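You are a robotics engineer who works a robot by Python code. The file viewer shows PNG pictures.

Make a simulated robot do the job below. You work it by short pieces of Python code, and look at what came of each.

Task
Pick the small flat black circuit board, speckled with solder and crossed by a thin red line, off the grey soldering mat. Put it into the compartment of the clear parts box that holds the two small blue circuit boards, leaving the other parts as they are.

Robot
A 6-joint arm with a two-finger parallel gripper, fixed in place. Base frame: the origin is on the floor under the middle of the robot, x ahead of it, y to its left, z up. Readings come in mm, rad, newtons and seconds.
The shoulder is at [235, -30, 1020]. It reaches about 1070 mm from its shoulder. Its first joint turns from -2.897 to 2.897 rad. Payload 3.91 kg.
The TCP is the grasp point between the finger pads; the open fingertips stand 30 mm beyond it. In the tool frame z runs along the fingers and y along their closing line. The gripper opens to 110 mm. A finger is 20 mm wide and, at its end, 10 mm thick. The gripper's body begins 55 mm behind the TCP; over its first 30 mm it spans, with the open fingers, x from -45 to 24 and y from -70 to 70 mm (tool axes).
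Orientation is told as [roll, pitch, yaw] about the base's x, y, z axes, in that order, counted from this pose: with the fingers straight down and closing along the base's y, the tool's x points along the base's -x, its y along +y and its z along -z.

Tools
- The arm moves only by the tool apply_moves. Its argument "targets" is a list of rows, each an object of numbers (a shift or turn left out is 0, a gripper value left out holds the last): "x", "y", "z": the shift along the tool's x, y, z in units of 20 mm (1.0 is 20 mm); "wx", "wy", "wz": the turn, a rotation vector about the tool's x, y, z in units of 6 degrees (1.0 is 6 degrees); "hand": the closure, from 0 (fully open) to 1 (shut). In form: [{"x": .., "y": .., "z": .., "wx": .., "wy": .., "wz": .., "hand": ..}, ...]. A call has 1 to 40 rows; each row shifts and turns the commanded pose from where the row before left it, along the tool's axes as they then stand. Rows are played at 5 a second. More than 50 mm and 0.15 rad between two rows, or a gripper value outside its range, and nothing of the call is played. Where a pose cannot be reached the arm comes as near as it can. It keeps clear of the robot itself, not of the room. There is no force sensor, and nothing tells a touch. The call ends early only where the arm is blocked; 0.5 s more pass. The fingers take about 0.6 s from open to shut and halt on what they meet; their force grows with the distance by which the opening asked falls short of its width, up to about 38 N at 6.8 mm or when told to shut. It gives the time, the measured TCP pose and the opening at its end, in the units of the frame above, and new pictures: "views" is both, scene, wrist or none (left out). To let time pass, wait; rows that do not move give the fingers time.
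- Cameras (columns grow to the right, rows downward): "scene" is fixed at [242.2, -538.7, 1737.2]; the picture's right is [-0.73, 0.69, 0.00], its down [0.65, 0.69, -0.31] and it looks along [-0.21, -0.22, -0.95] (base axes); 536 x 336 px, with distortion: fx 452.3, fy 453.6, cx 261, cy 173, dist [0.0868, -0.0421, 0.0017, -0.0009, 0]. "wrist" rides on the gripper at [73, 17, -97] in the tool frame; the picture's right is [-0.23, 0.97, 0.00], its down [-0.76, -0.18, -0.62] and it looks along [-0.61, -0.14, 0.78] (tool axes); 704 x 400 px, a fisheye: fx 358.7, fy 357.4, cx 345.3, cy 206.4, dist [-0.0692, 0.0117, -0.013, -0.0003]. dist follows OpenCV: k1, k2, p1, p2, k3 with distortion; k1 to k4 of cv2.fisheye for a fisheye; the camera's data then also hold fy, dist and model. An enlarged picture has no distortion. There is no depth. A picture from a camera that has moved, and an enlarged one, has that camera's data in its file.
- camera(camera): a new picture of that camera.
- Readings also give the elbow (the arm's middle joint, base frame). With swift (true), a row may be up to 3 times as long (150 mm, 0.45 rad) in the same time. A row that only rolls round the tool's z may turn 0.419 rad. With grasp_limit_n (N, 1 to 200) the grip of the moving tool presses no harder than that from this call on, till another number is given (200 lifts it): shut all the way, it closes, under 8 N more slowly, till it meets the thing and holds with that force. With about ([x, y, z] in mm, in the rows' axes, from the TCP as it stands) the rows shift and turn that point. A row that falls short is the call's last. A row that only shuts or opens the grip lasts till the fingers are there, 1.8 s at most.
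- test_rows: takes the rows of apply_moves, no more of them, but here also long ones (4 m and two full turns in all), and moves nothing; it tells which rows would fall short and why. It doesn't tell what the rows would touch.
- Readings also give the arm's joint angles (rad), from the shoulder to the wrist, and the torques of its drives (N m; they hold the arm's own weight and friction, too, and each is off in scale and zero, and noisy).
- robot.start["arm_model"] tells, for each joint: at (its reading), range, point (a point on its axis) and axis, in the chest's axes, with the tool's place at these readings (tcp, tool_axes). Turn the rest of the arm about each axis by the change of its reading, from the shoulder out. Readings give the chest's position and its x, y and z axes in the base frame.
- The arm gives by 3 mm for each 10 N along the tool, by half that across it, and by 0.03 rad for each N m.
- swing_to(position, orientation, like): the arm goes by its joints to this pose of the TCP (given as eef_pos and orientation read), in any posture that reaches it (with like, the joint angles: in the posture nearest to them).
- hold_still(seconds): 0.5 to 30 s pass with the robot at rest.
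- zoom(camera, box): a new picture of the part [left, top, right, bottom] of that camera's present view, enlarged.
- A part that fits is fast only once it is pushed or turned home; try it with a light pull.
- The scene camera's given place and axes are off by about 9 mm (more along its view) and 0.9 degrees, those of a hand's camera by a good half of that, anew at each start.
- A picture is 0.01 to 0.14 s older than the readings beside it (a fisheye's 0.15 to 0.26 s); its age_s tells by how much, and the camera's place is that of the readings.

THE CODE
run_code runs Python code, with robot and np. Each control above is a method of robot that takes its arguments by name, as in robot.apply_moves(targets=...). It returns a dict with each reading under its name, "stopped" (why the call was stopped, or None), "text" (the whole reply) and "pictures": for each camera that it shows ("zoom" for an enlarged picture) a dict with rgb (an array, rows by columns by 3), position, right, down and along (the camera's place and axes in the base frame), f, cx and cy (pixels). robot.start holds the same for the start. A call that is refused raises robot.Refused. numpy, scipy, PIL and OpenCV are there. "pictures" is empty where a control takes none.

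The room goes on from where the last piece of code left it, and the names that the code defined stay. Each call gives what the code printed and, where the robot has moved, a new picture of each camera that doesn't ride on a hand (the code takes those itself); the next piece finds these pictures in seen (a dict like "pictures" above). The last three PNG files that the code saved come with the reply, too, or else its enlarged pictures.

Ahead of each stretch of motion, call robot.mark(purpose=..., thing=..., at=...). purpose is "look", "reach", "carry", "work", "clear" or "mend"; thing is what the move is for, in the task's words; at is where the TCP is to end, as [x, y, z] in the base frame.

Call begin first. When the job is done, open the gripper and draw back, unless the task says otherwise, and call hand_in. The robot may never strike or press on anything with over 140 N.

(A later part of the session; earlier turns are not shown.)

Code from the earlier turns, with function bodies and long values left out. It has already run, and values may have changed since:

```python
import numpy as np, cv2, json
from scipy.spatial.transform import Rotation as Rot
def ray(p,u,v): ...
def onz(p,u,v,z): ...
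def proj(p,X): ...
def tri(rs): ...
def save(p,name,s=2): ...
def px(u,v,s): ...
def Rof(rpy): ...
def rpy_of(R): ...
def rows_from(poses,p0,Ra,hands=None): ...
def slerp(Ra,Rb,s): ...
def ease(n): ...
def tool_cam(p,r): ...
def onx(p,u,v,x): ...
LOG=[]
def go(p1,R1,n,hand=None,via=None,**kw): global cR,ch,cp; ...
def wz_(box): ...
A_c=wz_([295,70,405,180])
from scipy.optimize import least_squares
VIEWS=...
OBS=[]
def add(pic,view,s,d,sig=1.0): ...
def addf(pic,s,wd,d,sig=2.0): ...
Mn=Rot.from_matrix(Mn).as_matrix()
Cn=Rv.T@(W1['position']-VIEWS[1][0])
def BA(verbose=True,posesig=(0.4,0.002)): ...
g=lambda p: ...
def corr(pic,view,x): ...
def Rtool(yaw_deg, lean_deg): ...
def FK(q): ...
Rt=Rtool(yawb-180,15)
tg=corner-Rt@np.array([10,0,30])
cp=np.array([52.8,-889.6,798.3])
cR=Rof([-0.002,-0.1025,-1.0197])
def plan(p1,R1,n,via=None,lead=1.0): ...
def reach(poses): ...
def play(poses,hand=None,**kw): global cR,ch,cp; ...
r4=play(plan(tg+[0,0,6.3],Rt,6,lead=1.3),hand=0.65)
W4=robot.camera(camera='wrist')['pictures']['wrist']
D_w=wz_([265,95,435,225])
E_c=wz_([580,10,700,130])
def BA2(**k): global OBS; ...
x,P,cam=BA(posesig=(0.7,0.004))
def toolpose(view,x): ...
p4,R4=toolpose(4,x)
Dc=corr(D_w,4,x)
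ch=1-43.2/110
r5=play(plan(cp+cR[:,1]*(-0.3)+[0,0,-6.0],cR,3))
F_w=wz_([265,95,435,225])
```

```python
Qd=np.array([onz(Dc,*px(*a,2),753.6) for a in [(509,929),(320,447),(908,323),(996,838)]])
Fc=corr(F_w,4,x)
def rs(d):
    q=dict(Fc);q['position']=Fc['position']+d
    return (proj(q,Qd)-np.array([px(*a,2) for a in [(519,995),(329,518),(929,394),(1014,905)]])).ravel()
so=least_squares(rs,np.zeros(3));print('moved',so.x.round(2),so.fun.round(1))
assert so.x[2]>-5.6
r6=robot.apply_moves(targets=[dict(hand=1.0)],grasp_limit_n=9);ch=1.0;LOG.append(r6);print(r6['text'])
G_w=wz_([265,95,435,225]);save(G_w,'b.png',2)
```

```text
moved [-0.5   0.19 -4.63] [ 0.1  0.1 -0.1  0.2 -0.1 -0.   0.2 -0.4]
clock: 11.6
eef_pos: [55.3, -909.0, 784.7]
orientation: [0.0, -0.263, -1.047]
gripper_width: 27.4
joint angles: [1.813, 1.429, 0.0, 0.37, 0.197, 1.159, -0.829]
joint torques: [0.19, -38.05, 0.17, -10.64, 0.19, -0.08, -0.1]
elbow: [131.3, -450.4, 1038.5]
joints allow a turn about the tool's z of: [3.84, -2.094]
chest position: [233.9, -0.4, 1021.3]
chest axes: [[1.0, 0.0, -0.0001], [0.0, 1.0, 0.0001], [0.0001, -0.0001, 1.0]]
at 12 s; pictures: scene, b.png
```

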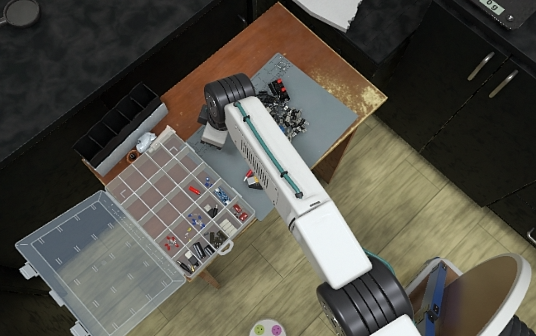

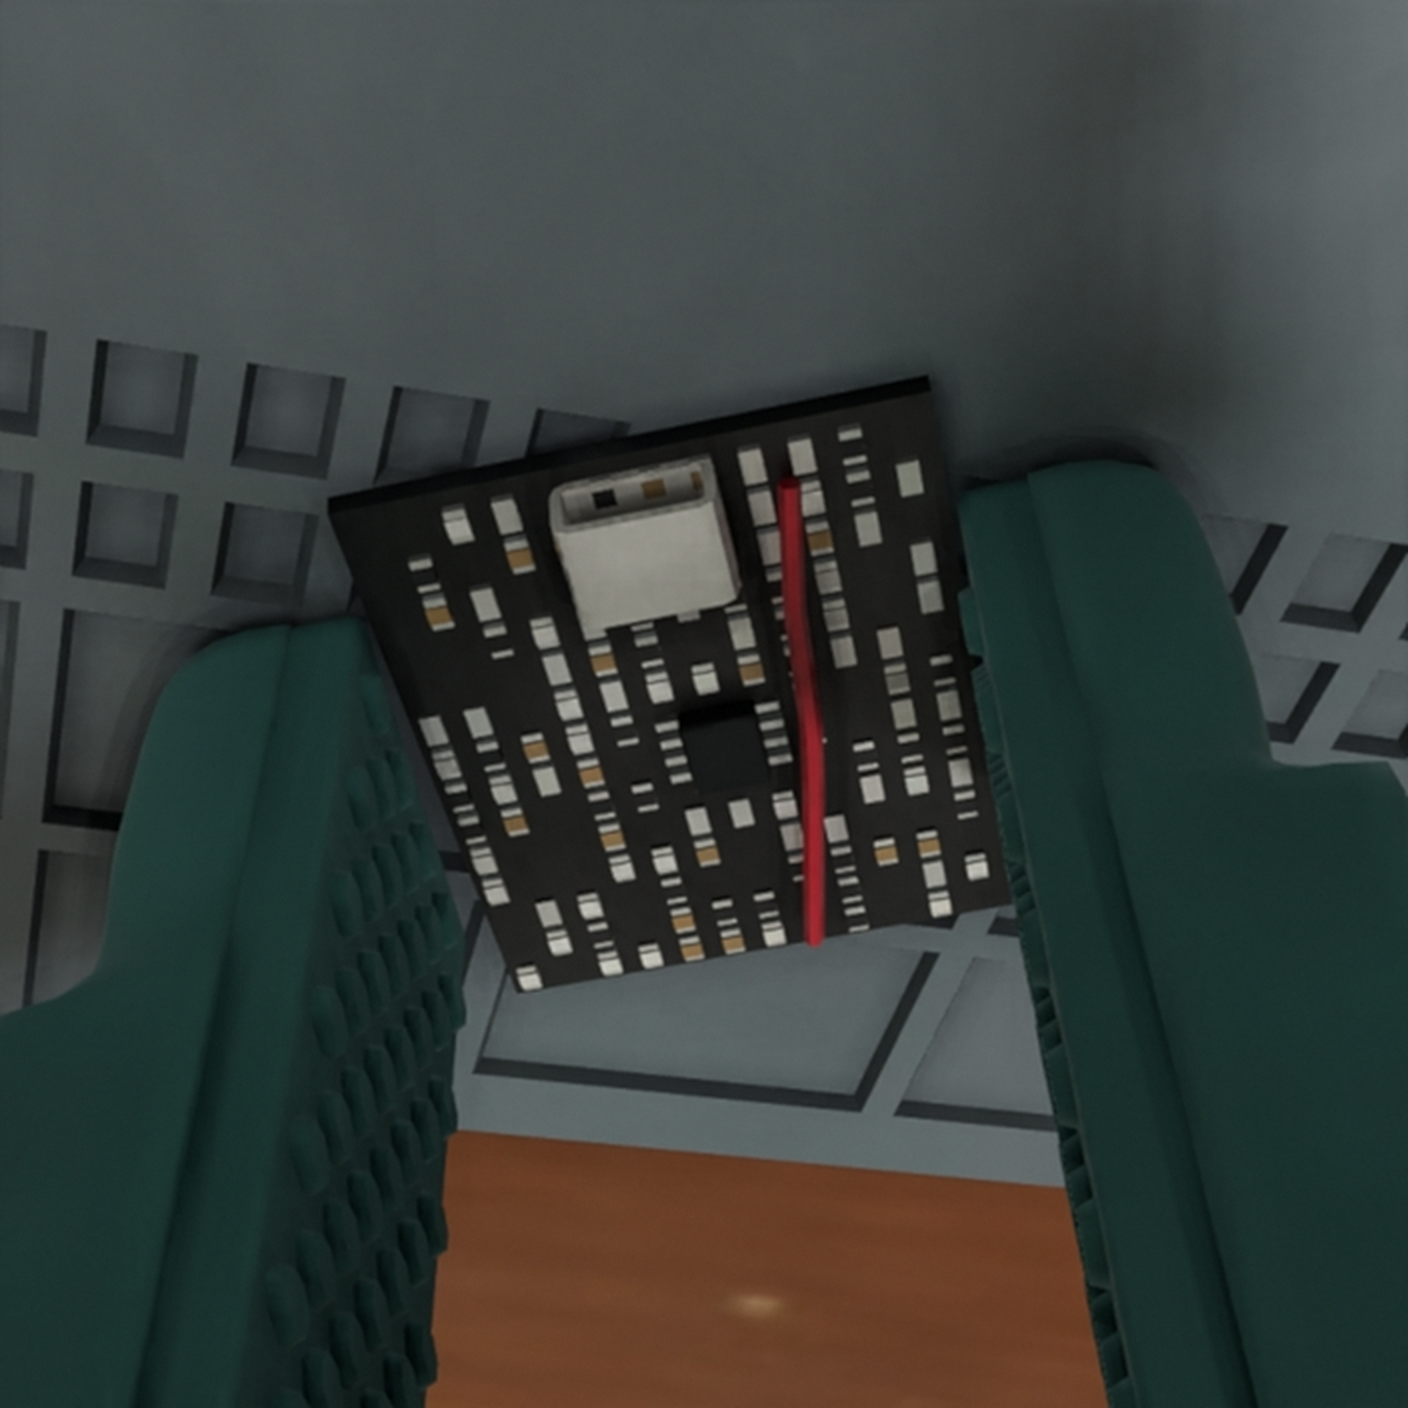

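```python
robot.mark(purpose='carry',thing='small flat black circuit board, to the compartment with the two blue boards',at=[139,-788,797])
R7=Rtool(-50,12)
r7=play(plan([62,-885,835],R7,7,via=cp+[0,3,40]))
VIEWS[7]=(np.array(r7['eef_pos']),Rof(r7['orientation']))
W7=robot.camera(camera='wrist')['pictures']['wrist'];save(W7,'a.png',2)
H_w=wz_([265,95,435,225]);save(H_w,'b.png',2)
```

```text
clock: 13.9
eef_pos: [62.3, -886.3, 834.9]
orientation: [-0.001, -0.206, -0.866]
gripper_width: 27.4
joint angles: [1.81, 1.262, 0.0, 0.581, 0.18, 1.183, -1.002]
joint torques: [-0.12, -39.31, 0.29, -11.98, 0.16, -0.05, -0.01]
elbow: [137.2, -439.7, 1113.1]
joints allow a turn about the tool's z of: [4.014, -1.92]
chest position: [233.9, -0.5, 1021.3]
chest axes: [[1.0, 0.0, -0.0001], [0.0, 1.0, 0.0002], [0.0001, -0.0002, 1.0]]
cmd [  62. -885.  835.] [ 0.     -0.2094 -0.8727] FK [  61.3689 -885.1456  834.9646] [ 8.000e-04 -2.058e-01 -8.666e-01]
at 14 s; pictures: scene, a.png, b.png
```

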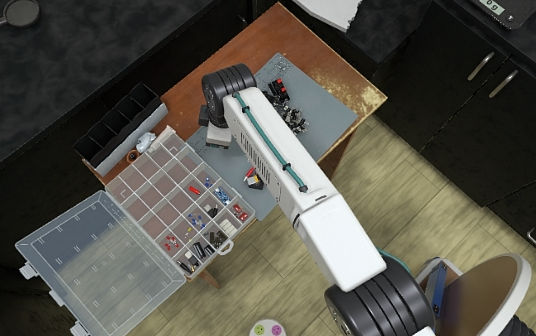

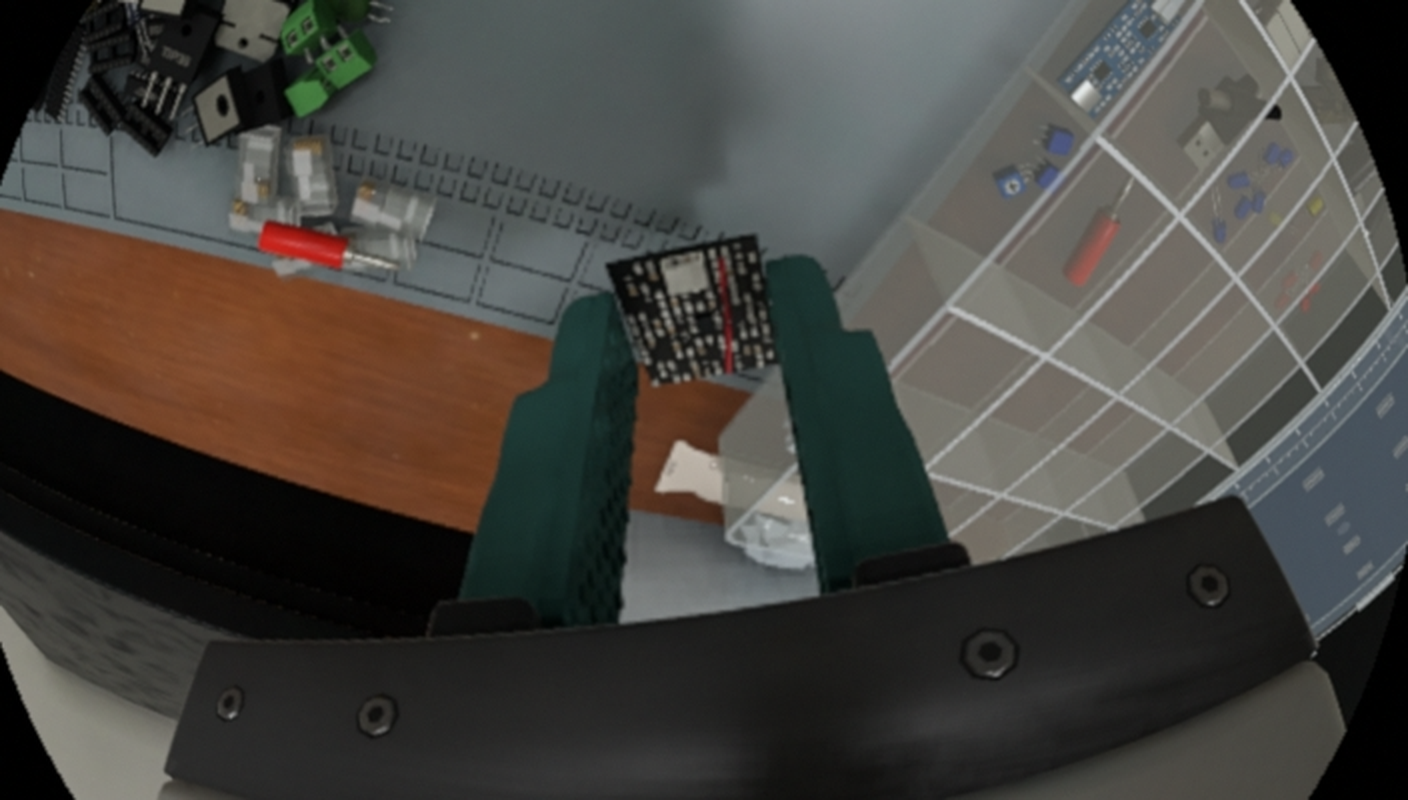

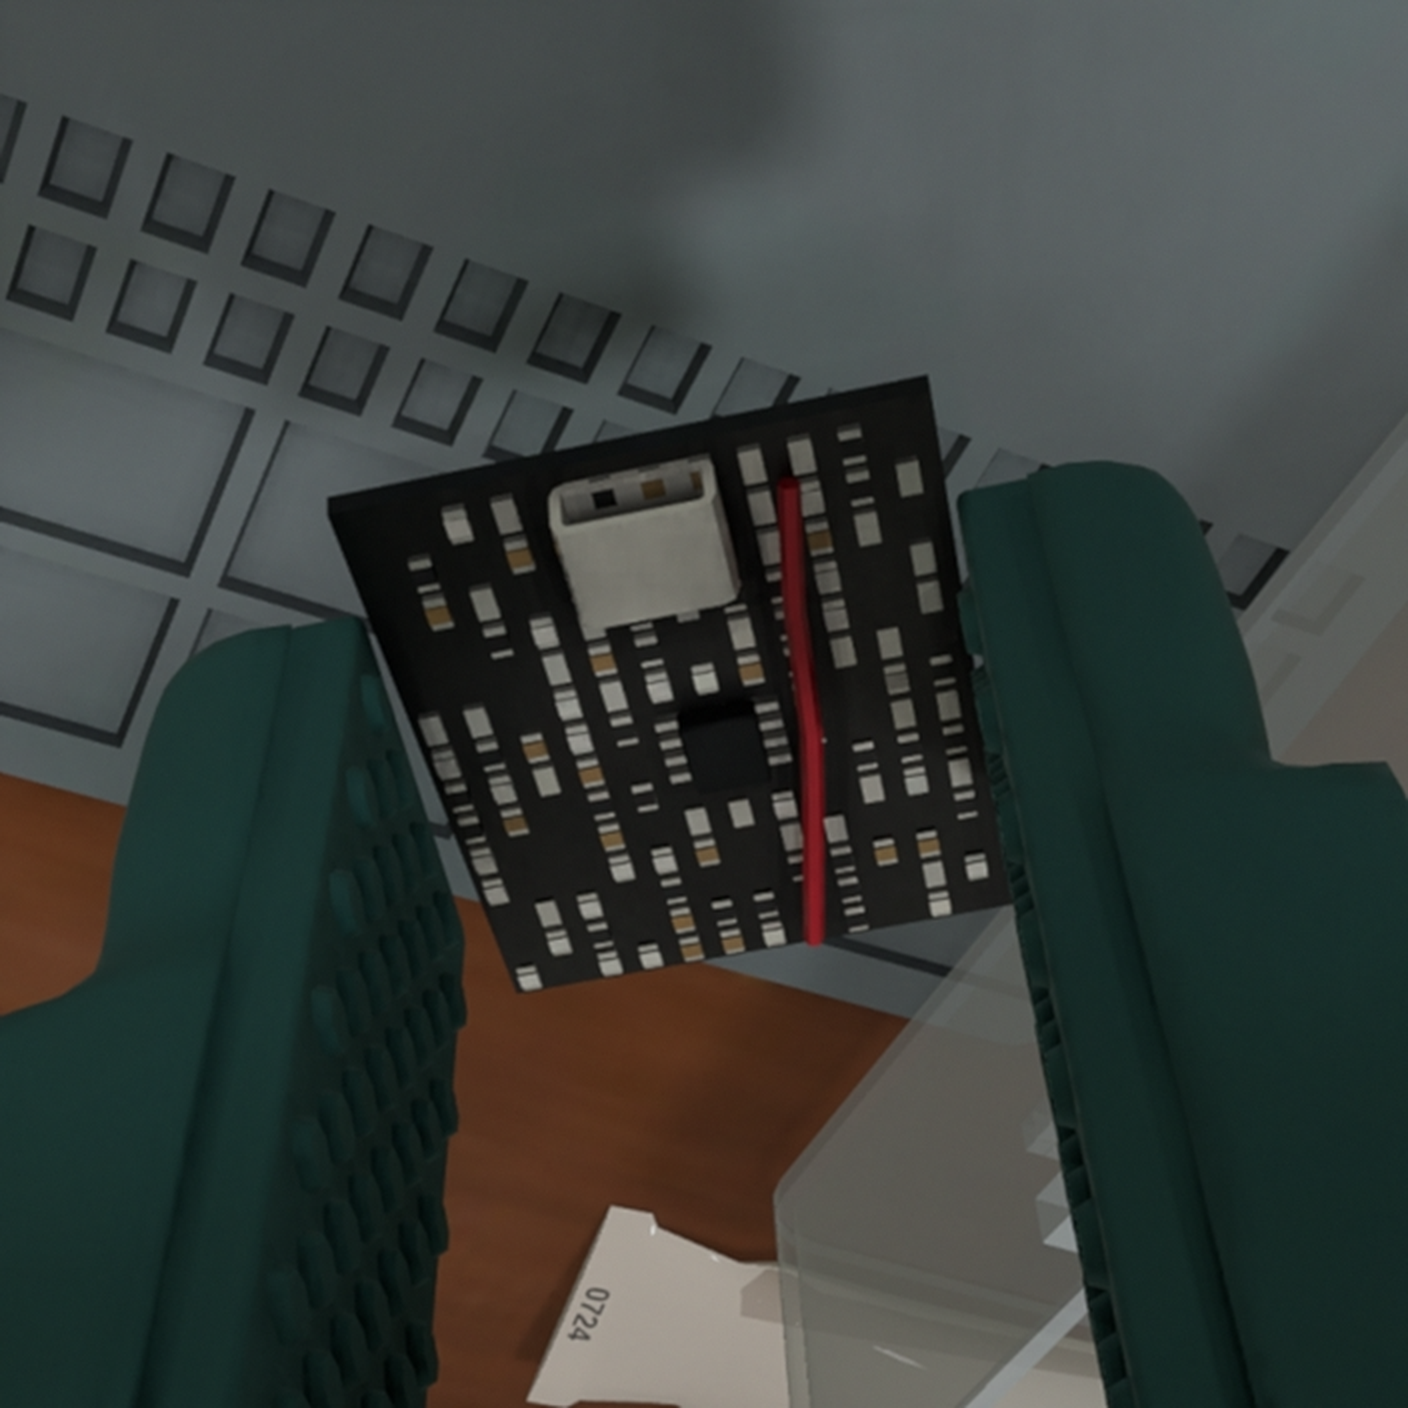

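```python
add(E_c,4,1.5,{'G02':(727,797),'b0':(546,707),'b1':(787,473)},2)
add(H_w,7,2,{'mA':(235,176),'mB':(335,211),'mC':(433,246),'mD':(527,280),'mE':(621,313),'mF':(711,344),'mG':(799,376)},1)
for n,a in {'mA':(235,176),'mD':(527,280)}.items():
    q=dict(H_w);p,Rv=VIEWS[7];q['position']=p+Rv@(Cn+x[:3]);q['right'],q['down'],q['along']=(Rv@Mn@Rot.from_rotvec(x[3:6]).as_matrix()).T
    print(n,P[n].round(1),onz(q,*px(*a,2),752.5).round(1))
```

```text
mA [  30.8 -904.1  752.3] [  44.2 -903.9  752.5]
mD [  50.2 -902.4  752.8] [  63.6 -902.6  752.5]
at 14 s; pictures: none, as the robot has not moved
```

```python
OBS[:]=[o for o in OBS if o[1]!=7]
add(H_w,7,2,{'mA':(26,102),'mB':(132,140),'mC':(235,176),'mD':(335,211),'mE':(433,246),'mF':(527,280),'mG':(621,313),'mH':(711,344),'mI':(799,376)},1)
add(F_w,5,2,{'n0':(519,995),'n1':(329,518),'n2':(929,394),'n3':(1014,905),'mA':(203,359),'mB':(351,383),'mC':(494,405),'mD':(635,428),'mG':(1036,490)},1)
x,P,cam=BA(posesig=(0.7,0.004))
print({n:P[n].round(2) for n in P if n[0] in 'm'})
p5,R5=toolpose(5,x);print('corners',[(p5+R5@np.array([10,s*19.6,30])).round(2) for s in(-1,1)])
def tcam(pic,x):
    q=dict(pic);q['position']=Cn+x[:3];q['right'],q['down'],q['along']=(Mn@Rot.from_rotvec(x[3:6]).as_matrix()).T;return q
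up=R5.T@np.array([0,0,1.])
def board_tool(pic,pts,h):
    T=tcam(pic,x);out=[]
    for a in pts:
        o,d=ray(T,*px(*a,2));out.append(o+d*(np.dot(np.array([10,0,30])+h*up-o,up)/np.dot(d,up)))
    return np.array(out)
hb=[(517,993),(328,514),(929,391),(1013,903)]
for h in (0.5,1.1):
    B=board_tool(H_w,hb,h);print(B.round(2),[np.linalg.norm(B[(i+1)%4]-B[i]).round(2) for i in range(4)])
Ac=corr(A_c,1,x);zr=P['G11'][2]
I=np.array([onz(Ac,*px(*a,2),zr) for a in [(496,234),(1160,475),(793,1286),(198,1103)]]);print(I.round(2),I.mean(0))
print([(np.linalg.norm(I[(i+1)%4]-I[i]).round(2),np.degrees(np.arctan2(*(I[(i+1)%4]-I[i])[[1,0]])).round(1)) for i in range(4)])
zf=P['b0'][2]-1.2
print([onz(Ac,*px(*a,2),zf).round(2) for a in [(773,990),(290,838),(1017,428),(1110,212),(568,18)]])
```

```text
cost 36.381070606817886 wrist [-3.24 -5.04  7.34] [0.59 0.45 0.91] [ 0.35  0.76 -0.35] scene [8.6 1.3 9.7] [-0.29 -0.4   0.04] finger [-0.24  0.87 -0.02]
view 0 [-0.43 -0.45  0.11] [-0.0005  0.0014 -0.0007]
view 1 [1.58 1.24 0.47] [ 0.0032 -0.003   0.0054]
view 2 [-0.6  -0.01  0.92] [-0.0005  0.0024 -0.0018]
view 3 [ 0.23 -0.76 -0.57] [-0.0014  0.0013  0.0013]
view 4 [ 0.37  0.74 -0.46] [-0.0007 -0.0017 -0.0006]
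view 5 [-0.68 -1.46  0.03] [-0.0005 -0.0013 -0.0012]
view 7 [-0.09  0.57 -0.45] [ 0.0017 -0.0002 -0.0011]
big [('n1', 2, array([-3.2,  0.9]))]
G01 [ 118.44 -761.37  792.26] [0.65 0.61 1.08]
G02 [ 120.2  -815.98  792.19] [0.6  0.63 1.04]
G11 [ 155.93 -760.16  792.35] [0.7  0.64 1.09]
G12 [ 157.53 -814.71  792.29] [0.67 0.68 1.07]
b0 [ 130.16 -812.98  756.11] [0.63 0.68 1.15]
b1 [ 131.02 -790.92  756.57] [0.65 0.66 1.17]
b2 [ 147.68 -791.58  757.08] [0.69 0.78 1.55]
c0 [  55.63 -887.39  754.29] [0.51 0.95 1.35]
c1 [  35.82 -857.73  754.29] [0.5  0.87 1.36]
c2 [  59.   -842.25  754.29] [0.52 0.82 1.36]
c3 [  78.63 -872.02  754.28] [0.53 0.9  1.35]
{'mA': array([  31.09, -903.71,  752.71]), 'mB': array([  37.57, -903.21,  752.76]), 'mC': array([  43.97, -902.66,  752.89]), 'mD': array([  50.43, -902.11,  753.06]), 'mE': array([  56.9 , -901.73,  752.91]), 'mF': array([  63.29, -901.33,  752.84]), 'mG': array([  69.72, -900.8 ,  752.99]), 'mH': array([  76.15, -900.25,  753.08]), 'mI': array([  82.59, -899.96,  752.9 ])}
corners [array([  36.45, -918.62,  753.21]), array([  70.44, -899.09,  753.1 ])]
[[-18.64 -14.22  37.3 ]
 [ 16.24 -13.93  27.83]
 [ 16.13  14.    27.77]
 [-18.7   13.86  37.23]] [np.float64(36.14), np.float64(27.93), np.float64(36.09), np.float64(28.09)]
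[[-18.1  -14.06  36.53]
 [ 16.56 -13.77  27.12]
 [ 16.46  13.99  27.06]
 [-18.17  13.86  36.46]] [np.float64(35.92), np.float64(27.76), np.float64(35.88), np.float64(27.92)]
[[ 118.48 -762.19  792.35]
 [ 155.13 -760.99  792.35]
 [ 156.9  -813.81  792.35]
 [ 120.13 -815.13  792.35]] [ 137.65704024 -788.03239767  792.35018976]
[(np.float64(36.67), np.float64(1.9)), (np.float64(52.85), np.float64(-88.1)), (np.float64(36.79), np.float64(-177.9)), (np.float64(52.97), np.float64(91.8))]
[array([ 156.96, -814.04,  754.91]), array([ 123.49, -815.53,  754.91]), array([ 155.82, -773.27,  754.91]), array([ 155.38, -759.39,  754.91]), array([ 121.61, -761.03,  754.91])]
at 14 s; pictures: none, as the robot has not moved
```

```python
Bt=board_tool(H_w,hb,0.9);Bb=Bt-1.1*up
ex=np.array([np.cos(np.radians(1.85)),np.sin(np.radians(1.85)),0]);ey=np.array([-ex[1],ex[0],0])
Rp=Rtool(1.7,-15)
Ic=I.mean(0)
def place_pose(Ic,Rp,gap=1.6,depth=23,halfw=18.37):
    pts=(Rp@np.vstack([Bt,Bb]).T).T
    a=Ic@ex+halfw-gap-(pts@ex).max()
    b=Ic@ey-(Rp@np.array([0,0,20]))@ey
    z=Ic[2]-depth-(Rp@np.array([-10,0,30]))[2]
    return a*ex+b*ey+[0,0,z]
pf=place_pose(Ic,Rp);print(pf)
pts=pf+(Rp@np.vstack([Bt,Bb]).T).T-Ic
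print(np.c_[pts@ex,pts@ey,pts[:,2]].round(1))
fp=pf+(Rp@np.array([[10,23.7,30],[-10,23.7,30],[-10,23.7,5],[10,-23.7,30],[-10,-23.7,30],[-10,-23.7,5],[-45,0,-55]]).T).T-Ic
print(np.c_[fp@ex,fp@ey,fp[:,2]].round(1))
ph=pf+[0,0,40]
ps=plan(ph,Rp,13,via=(cp+ph)/2+[10,12,28])
print([round(float((p+(R@Bb.T).T)[:,2].min()),1) for p,R in ps],reach(ps))
robot.mark(purpose='carry',thing='small flat black circuit board, to the compartment with the two blue boards',at=[float(v) for v in pf.round(1)])
r8=play(ps)
VIEWS[8]=(np.array(r8['eef_pos']),Rof(r8['orientation']))
W8=robot.camera(camera='wrist')['pictures']['wrist'];save(W8,'a.png',2)
J_w=wz_([250,70,450,220]);save(J_w,'b.png',2)
```

```text
[ 146.17007638 -787.77098695  800.916155  ]
[[ 16.6 -14.1 -31.7]
 [-14.5 -13.8 -13.6]
 [-14.3  14.  -13.6]
 [ 16.8  13.8 -31.6]
 [ 16.1 -14.1 -32.7]
 [-15.  -13.8 -14.6]
 [-14.9  14.  -14.5]
 [ 16.2  13.8 -32.6]]
[[ -8.8  23.7 -17.8]
 [ 10.5  23.7 -23. ]
 [ 16.9  23.7   1.1]
 [ -9.  -23.7 -17.8]
 [ 10.3 -23.7 -23. ]
 [ 16.8 -23.7   1.1]
 [ 66.2  -0.2  50. ]]
[802.5, 804.4, 807.0, 809.7, 811.9, 813.0, 812.7, 811.1, 808.4, 805.3, 802.5, 800.5, 799.7] [845.2, 841.3, 835.0, 826.9, 817.4, 807.1, 796.5, 786.1, 776.6, 768.5, 762.4, 758.6, 757.3]
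clock: 16.9
eef_pos: [147.6, -788.3, 840.5]
orientation: [0.002, 0.268, 0.034]
gripper_width: 27.4
joint angles: [1.616, 0.948, 0.0, 1.196, -0.318, 1.002, -1.478]
joint torques: [0.34, -34.77, -0.06, -10.75, -0.35, 0.09, -0.04]
elbow: [216.2, -405.9, 1238.5]
joints allow a turn about the tool's z of: [4.363, -1.396]
chest position: [233.9, -0.5, 1021.3]
chest axes: [[1.0, 0.0, -0.0001], [0.0, 1.0, 0.0002], [0.0001, -0.0002, 1.0]]
cmd [ 146.17 -787.77  840.92] [0.     0.2618 0.0297] FK [ 146.6384 -787.6549  841.1729] [0.0027 0.2671 0.0353]
at 17 s; pictures: scene, a.png, b.png
```

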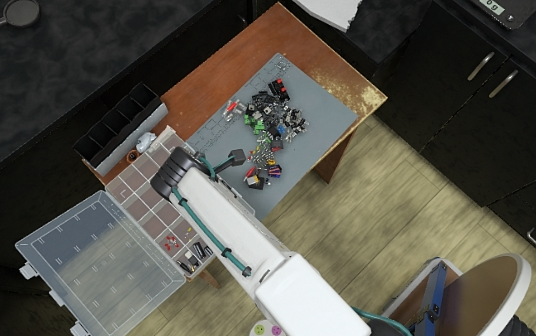

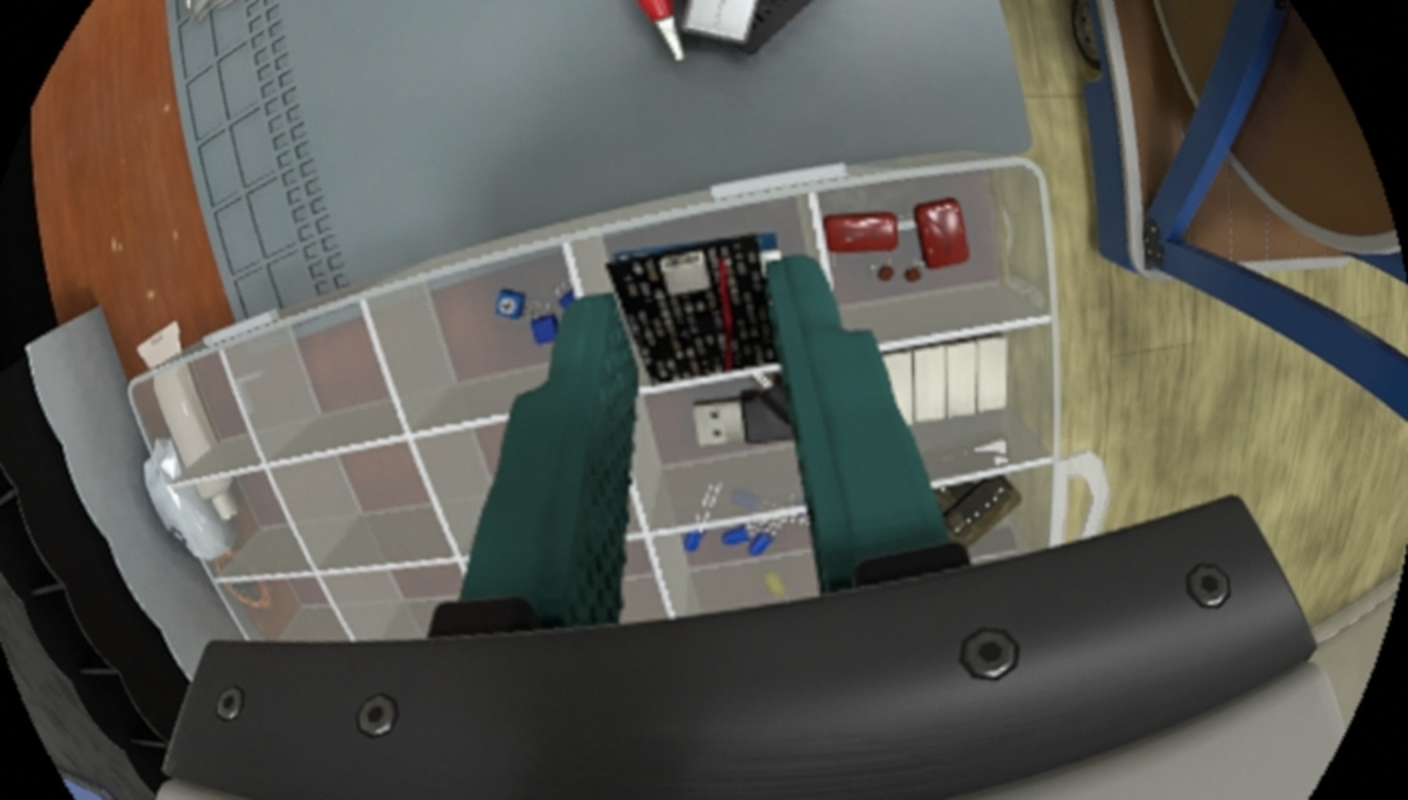

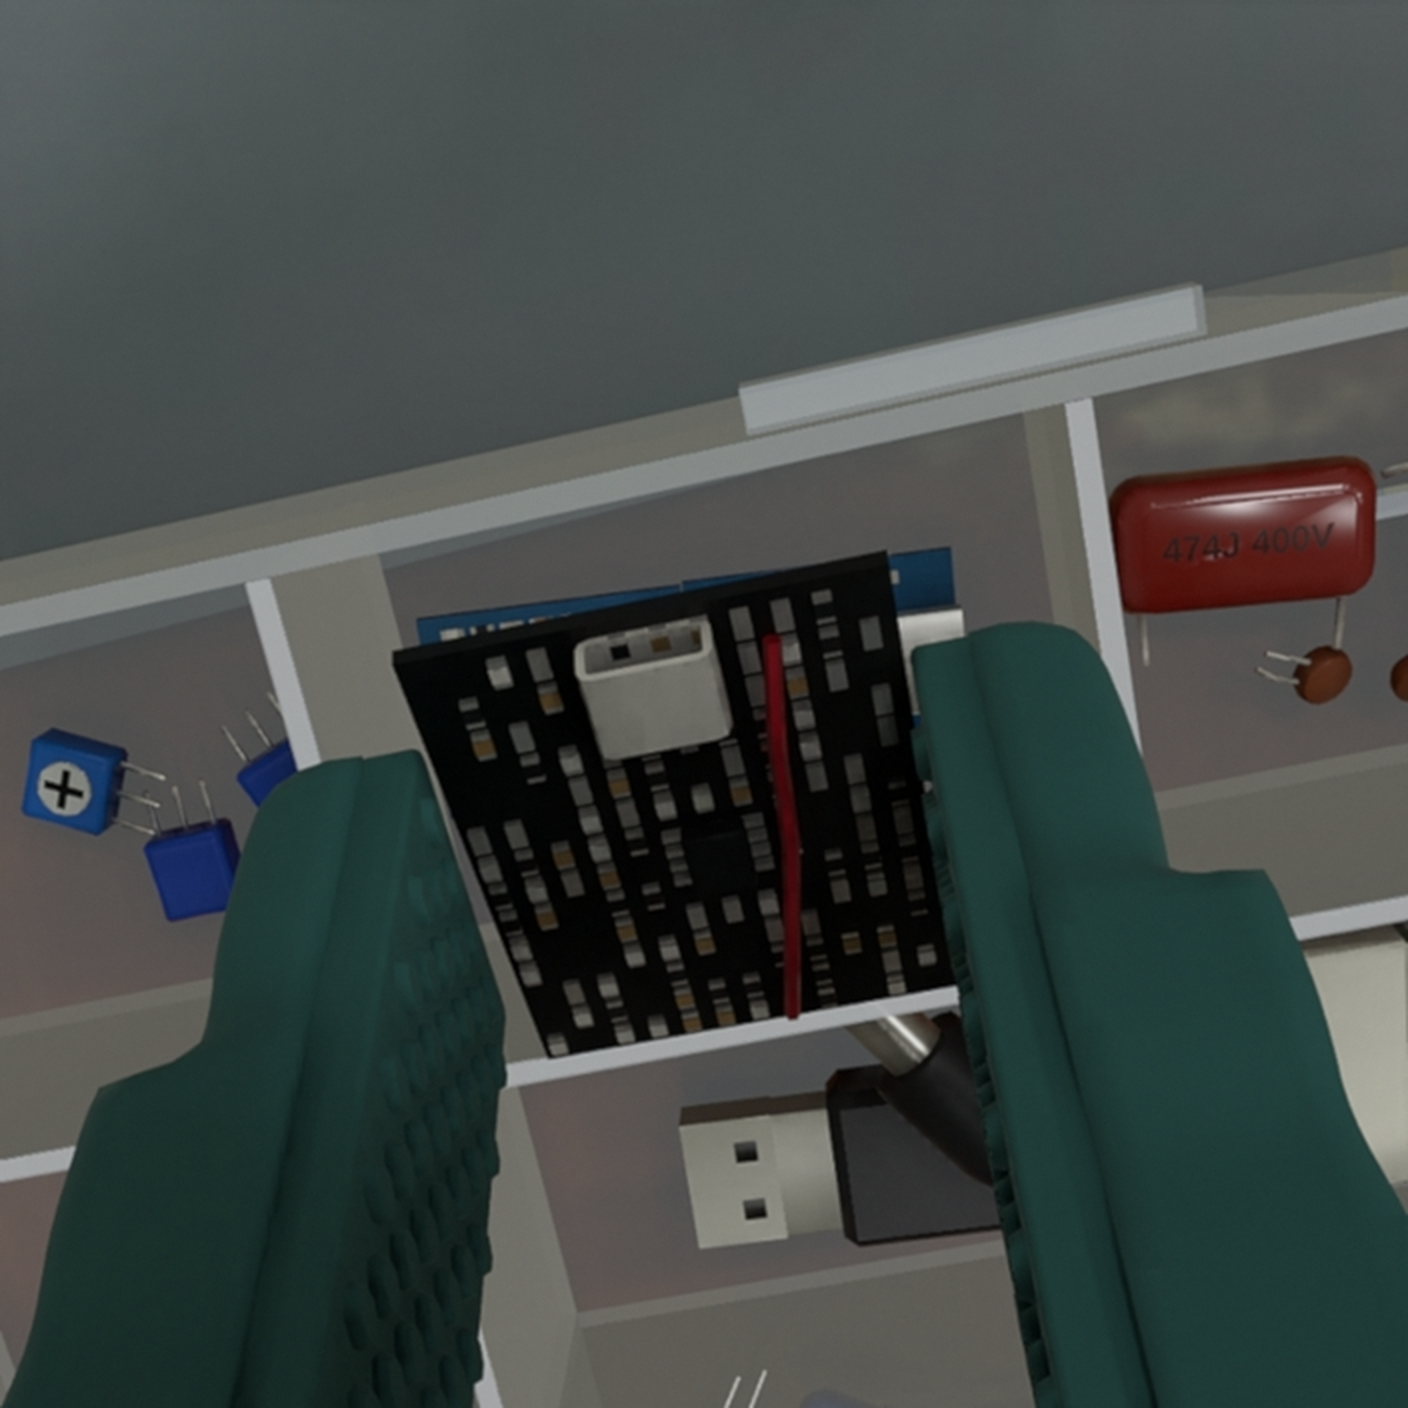

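```python
K_l=wz_([170,135,345,310]);save(K_l,'a.png',2)
K_r=wz_([395,75,560,245]);save(K_r,'b.png',2)
```

```text
at 17 s; pictures: a.png, b.png
```

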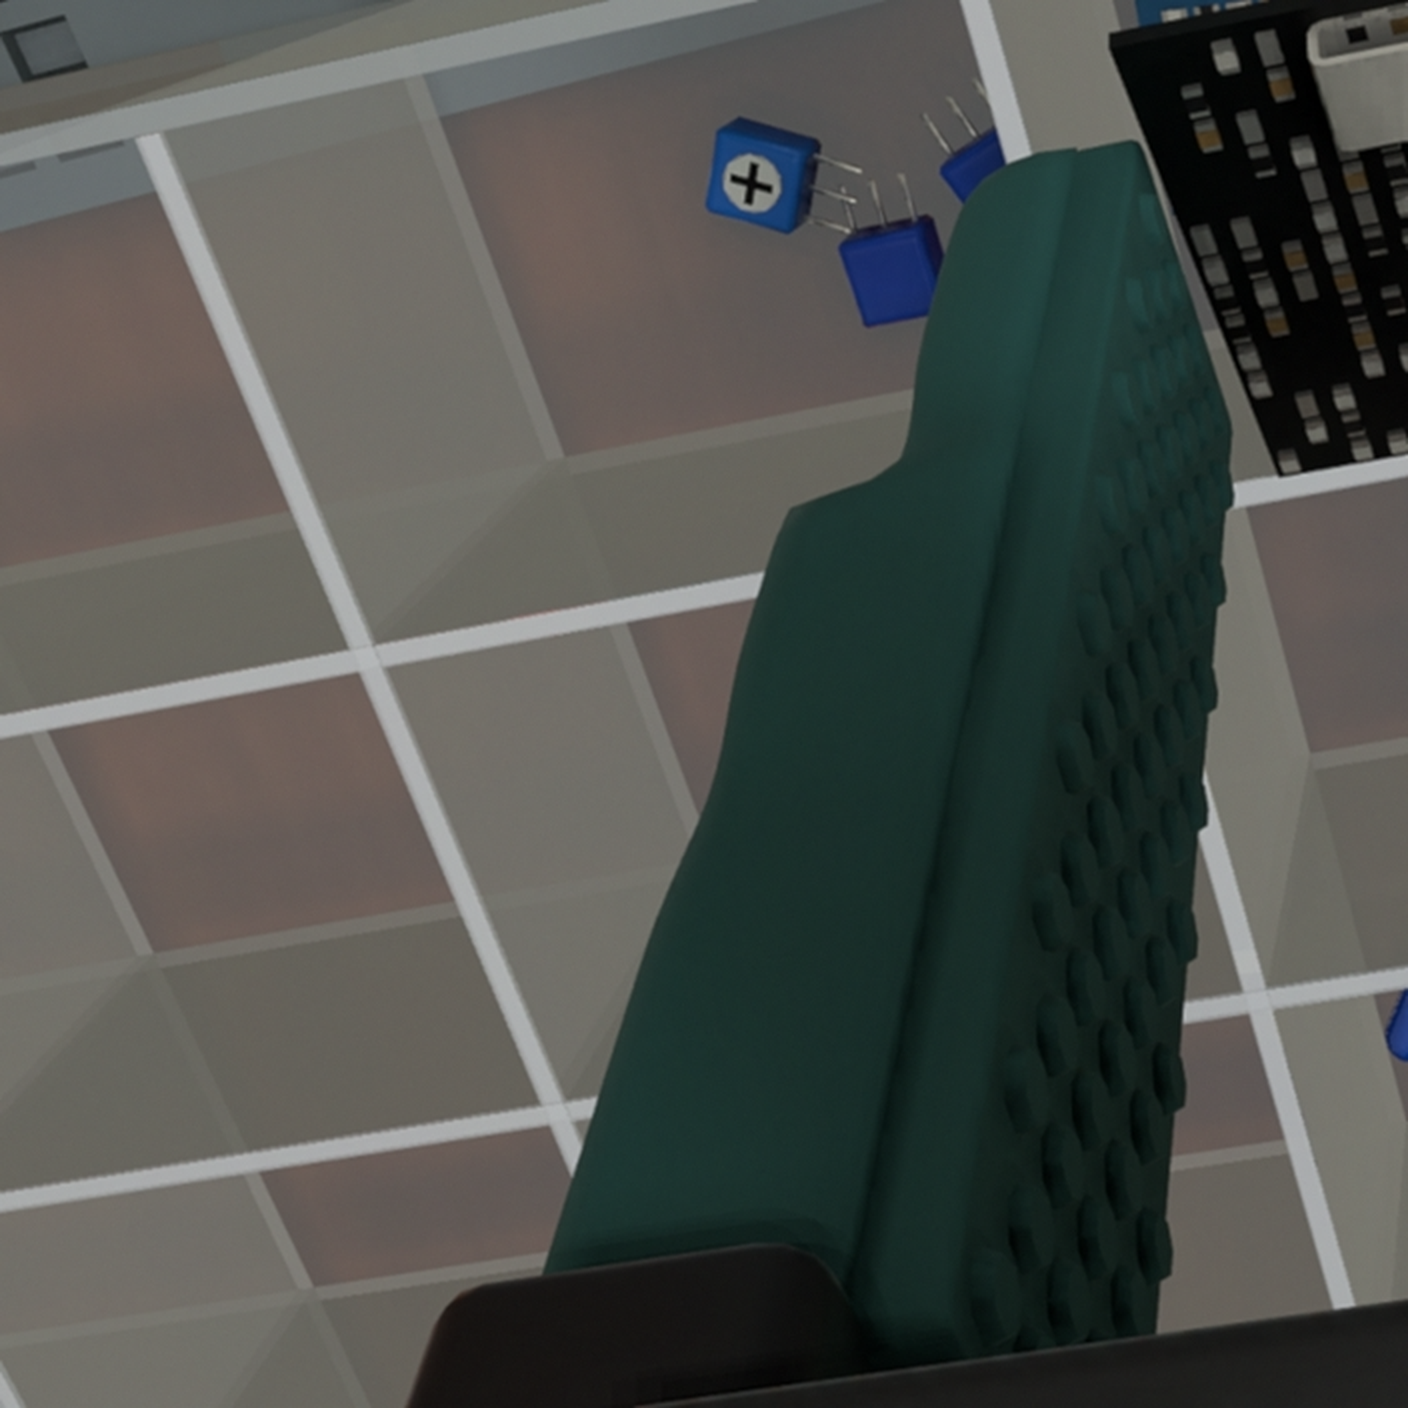

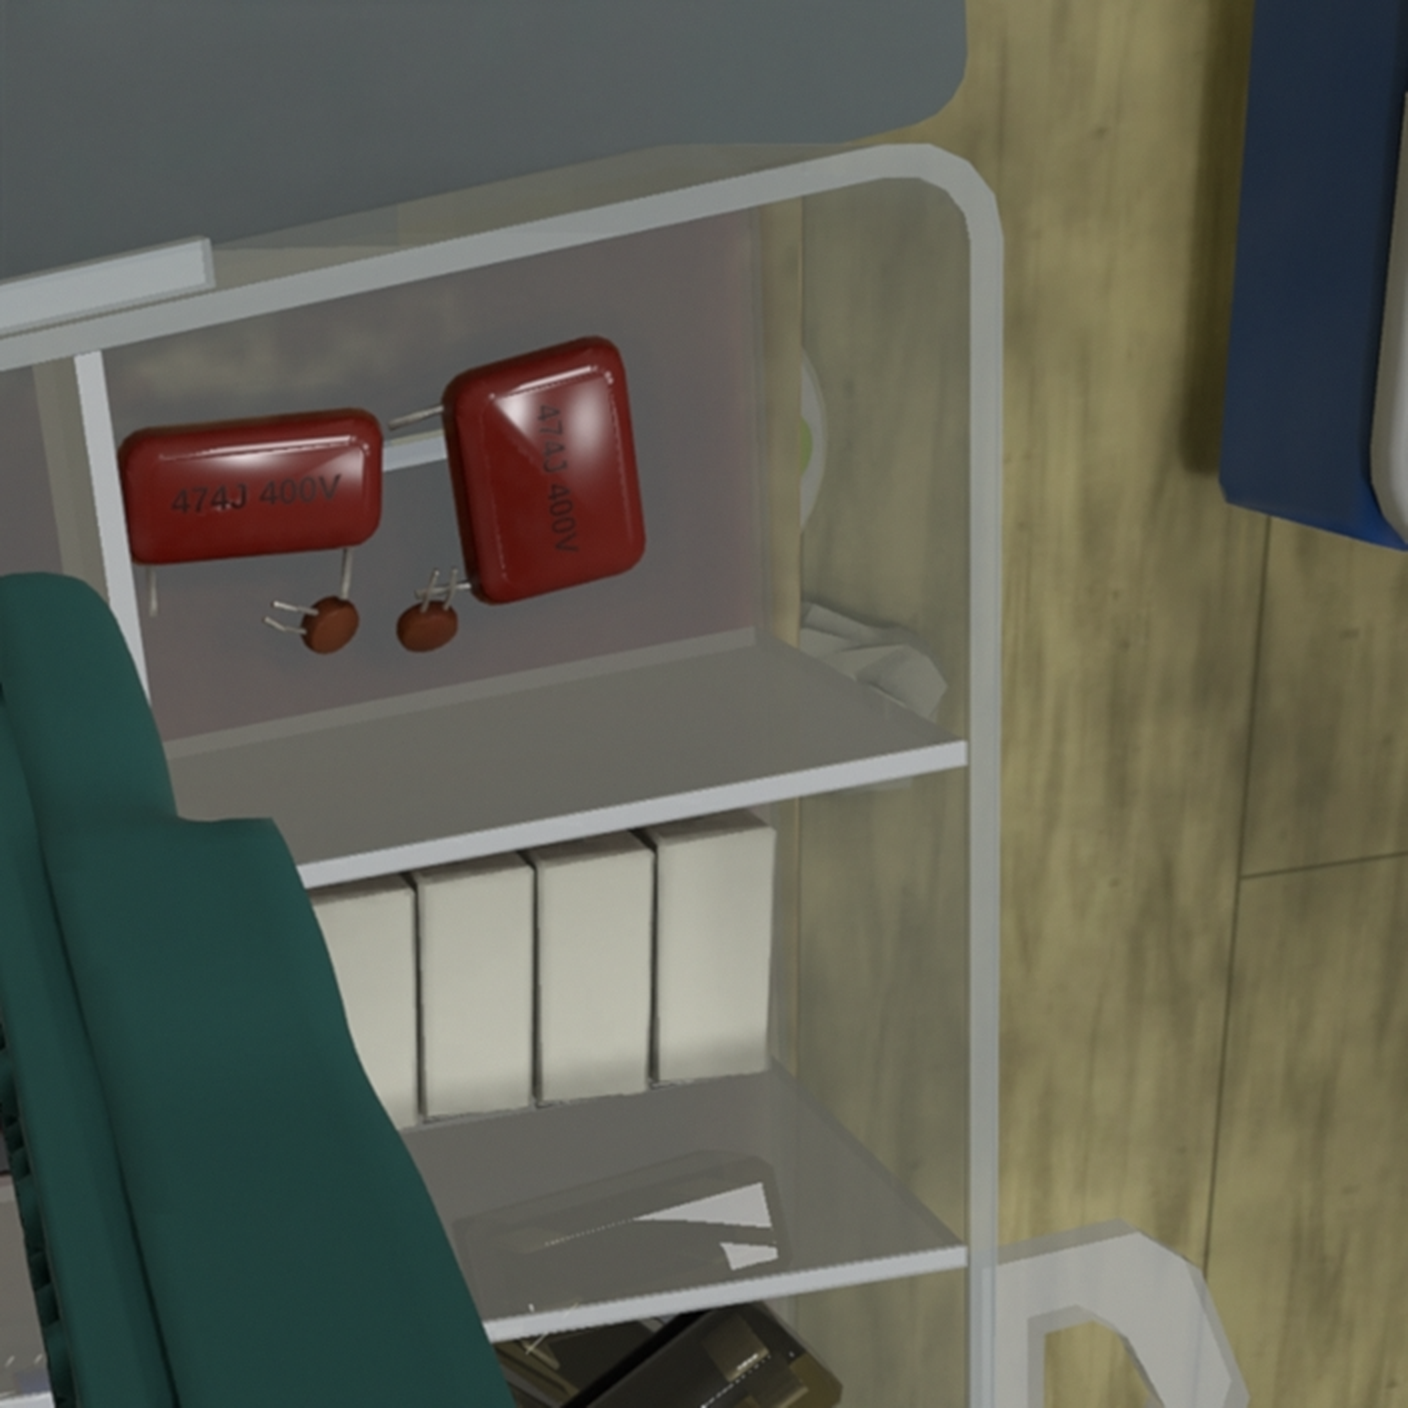

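```python
add(J_w,8,2,{'G01':(1078,402),'G02':(258,581),'b0':(418,619),'b1':(681,585)},1)
add(K_l,8,2,{'G13':(367,657),'G23':(556,1114),'G22':(1258,1000)},1)
add(K_r,8,2,{'G10':(967,753),'G20':(967,1257)},2)
x,P,cam=BA(posesig=(0.7,0.004))
def measure(pic,view,pts):
    pv,Rv=toolpose(view,x);c=corr(pic,view,x);zr=np.mean([P[n][2] for n in('G01','G02','G11','G12')])
    return pv,Rv,zr,{n:onz(c,*px(*a,2),zr) for n,a in pts.items()}
p8,R8,zr,E=measure(J_w,8,{'o_r':(1065,404),'o_l':(271,579),'l2':(321,762),'r2':(1106,620),'d1':(510,1063),'d2':(955,986),'d1b':(512,1086),'d3':(1294,917),'fl':(421,755),'flo':(247,584),'fro':(1090,399)})
print(p8.round(2),rpy_of(R8).round(4),zr)
for n,v in E.items():print(n,round((v-Ic)@ex,2),round((v-Ic)@ey,2))
Bt8=board_tool(J_w,[(549,1057),(395,666),(888,565),(963,985)],0.9);print((Bt8-Bt).round(2))
def show(p,R,wd=27.4):
    pts=p+(R@np.vstack([Bt,Bb]).T).T-Ic;print('board',np.c_[pts@ex,pts@ey,pts[:,2]+Ic[2]-zr].round(1).tolist())
    h=wd/2+10
    fp=p+(R@np.array([[10,h,30],[-10,h,30],[-10,h,5],[10,-h,30],[-10,-h,30],[-10,-h,5]]).T).T-Ic
    print('fingers',np.c_[fp@ex,fp@ey,fp[:,2]+Ic[2]-zr].round(1).tolist())
show(p8,R8)
# finger outer faces as seen, in the tool frame
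T=tcam(J_w,x)
print([onx(T,*px(*a,2),9.8).round(1) for a in [(1100,660),(1140,750),(1167,860),(1265,871),(265,800),(225,900),(205,1040),(100,1090)]])
```

```text
cost 41.20816674071484 wrist [-3.09 -4.86  7.57] [0.53 0.4  0.83] [ 0.28  0.71 -0.33] scene [11.5  3.   9.9] [-0.15 -0.37  0.06] finger [-0.23  0.88  0.15]
view 0 [-0.29 -0.41  0.03] [0.0001 0.0002 0.0002]
view 1 [2.26 1.45 0.54] [ 0.0041 -0.002   0.0054]
view 2 [-0.37 -0.01  0.86] [-0.0003  0.0024 -0.002 ]
view 3 [ 0.42 -0.77 -0.59] [-0.0013  0.0013  0.0014]
view 4 [ 0.52  0.71 -0.51] [-0.0004 -0.0016 -0.0004]
view 5 [-0.54 -1.49 -0.04] [-0.0003 -0.0012 -0.0011]
view 7 [ 0.05  0.61 -0.41] [ 0.0018 -0.0004 -0.0006]
view 8 [-1.49 -0.12  0.15] [-0.0006 -0.0002 -0.0026]
big [('n1', 2, array([-3.3,  0.9]))]
G01 [ 119.04 -761.32  791.68] [0.58 0.49 1.01]
G02 [ 120.79 -816.02  791.68] [0.55 0.51 0.98]
G11 [ 156.6  -760.1   791.79] [0.64 0.51 1.02]
G12 [ 158.16 -814.77  791.75] [0.62 0.55 1.01]
b0 [ 130.65 -812.97  755.58] [0.58 0.55 1.08]
b1 [ 131.56 -790.92  756.  ] [0.59 0.53 1.09]
b2 [ 148.26 -791.57  756.54] [0.64 0.67 1.49]
c0 [  55.93 -887.66  753.68] [0.48 0.87 1.3 ]
c1 [  36.09 -857.92  753.68] [0.47 0.8  1.3 ]
c2 [  59.35 -842.4   753.67] [0.48 0.74 1.3 ]
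c3 [  79.01 -872.25  753.67] [0.49 0.81 1.3 ]
[ 146.11 -788.42  840.65] [0.0014 0.2679 0.0312] 791.7251027314863
o_r -17.78 26.43
o_l -17.67 -26.53
l2 -5.06 -26.6
r2 -3.75 27.05
d1 18.97 -19.11
d2 19.43 13.16
d1b 20.73 -19.4
d3 19.02 36.81
fl -4.15 -19.71
flo -17.69 -28.2
fro -17.75 28.01
[[ 0.4   0.13 -0.11]
 [ 0.06  0.17 -0.02]
 [ 0.06  0.04 -0.02]
 [ 0.08  0.4  -0.02]]
board [[16.3, -14.7, 8.6], [-14.7, -14.4, 26.9], [-14.5, 13.4, 26.9], [16.4, 13.2, 8.7], [15.7, -14.7, 7.6], [-15.3, -14.4, 25.9], [-15.1, 13.4, 26.0], [15.9, 13.2, 7.7]]
fingers [[-9.1, 23.1, 22.7], [10.2, 23.1, 17.4], [16.8, 23.0, 41.5], [-9.2, -24.3, 22.6], [10.1, -24.3, 17.3], [16.7, -24.4, 41.4]]
[array([ 9.8, 24.3, 24.4]), array([ 9.8, 24.8, 14.1]), array([ 9.8, 24.3,  3.6]), array([ 9.8, 28.3,  1.1]), array([  9.8, -23.6,  27.8]), array([  9.8, -24.4,  17.2]), array([  9.8, -23.4,   3.8]), array([  9.8, -28.4,   1.2])]
at 17 s; pictures: none, as the robot has not moved
```

```python
r9=play(plan(cp+0.9*ex+0.5*ey+[0,0,-25],cR,6,via=cp+0.9*ex+0.5*ey+[0,0,-5]))
VIEWS[9]=(np.array(r9['eef_pos']),Rof(r9['orientation']))
L_w=wz_([240,80,460,240]);save(L_w,'b.png',2)
L_l=wz_([160,140,345,325]);save(L_l,'a.png',2)
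```

```text
clock: 18.4
eef_pos: [146.0, -785.1, 816.5]
orientation: [0.0, 0.265, 0.034]
gripper_width: 27.4
joint angles: [1.618, 0.977, 0.0, 1.201, -0.325, 0.969, -1.464]
joint torques: [0.06, -35.31, 0.06, -10.96, -0.34, 0.02, 0.02]
elbow: [215.2, -404.9, 1227.3]
joints allow a turn about the tool's z of: [4.363, -1.396]
chest position: [233.9, -0.5, 1021.3]
chest axes: [[1.0, 0.0, -0.0001], [0.0, 1.0, 0.0002], [0.0001, -0.0002, 1.0]]
cmd [ 147.05 -787.24  815.92] [0.     0.2618 0.0297] FK [ 145.2036 -786.801   817.3149] [0.0016 0.2669 0.0321]
at 18 s; pictures: scene, b.png, a.png
```

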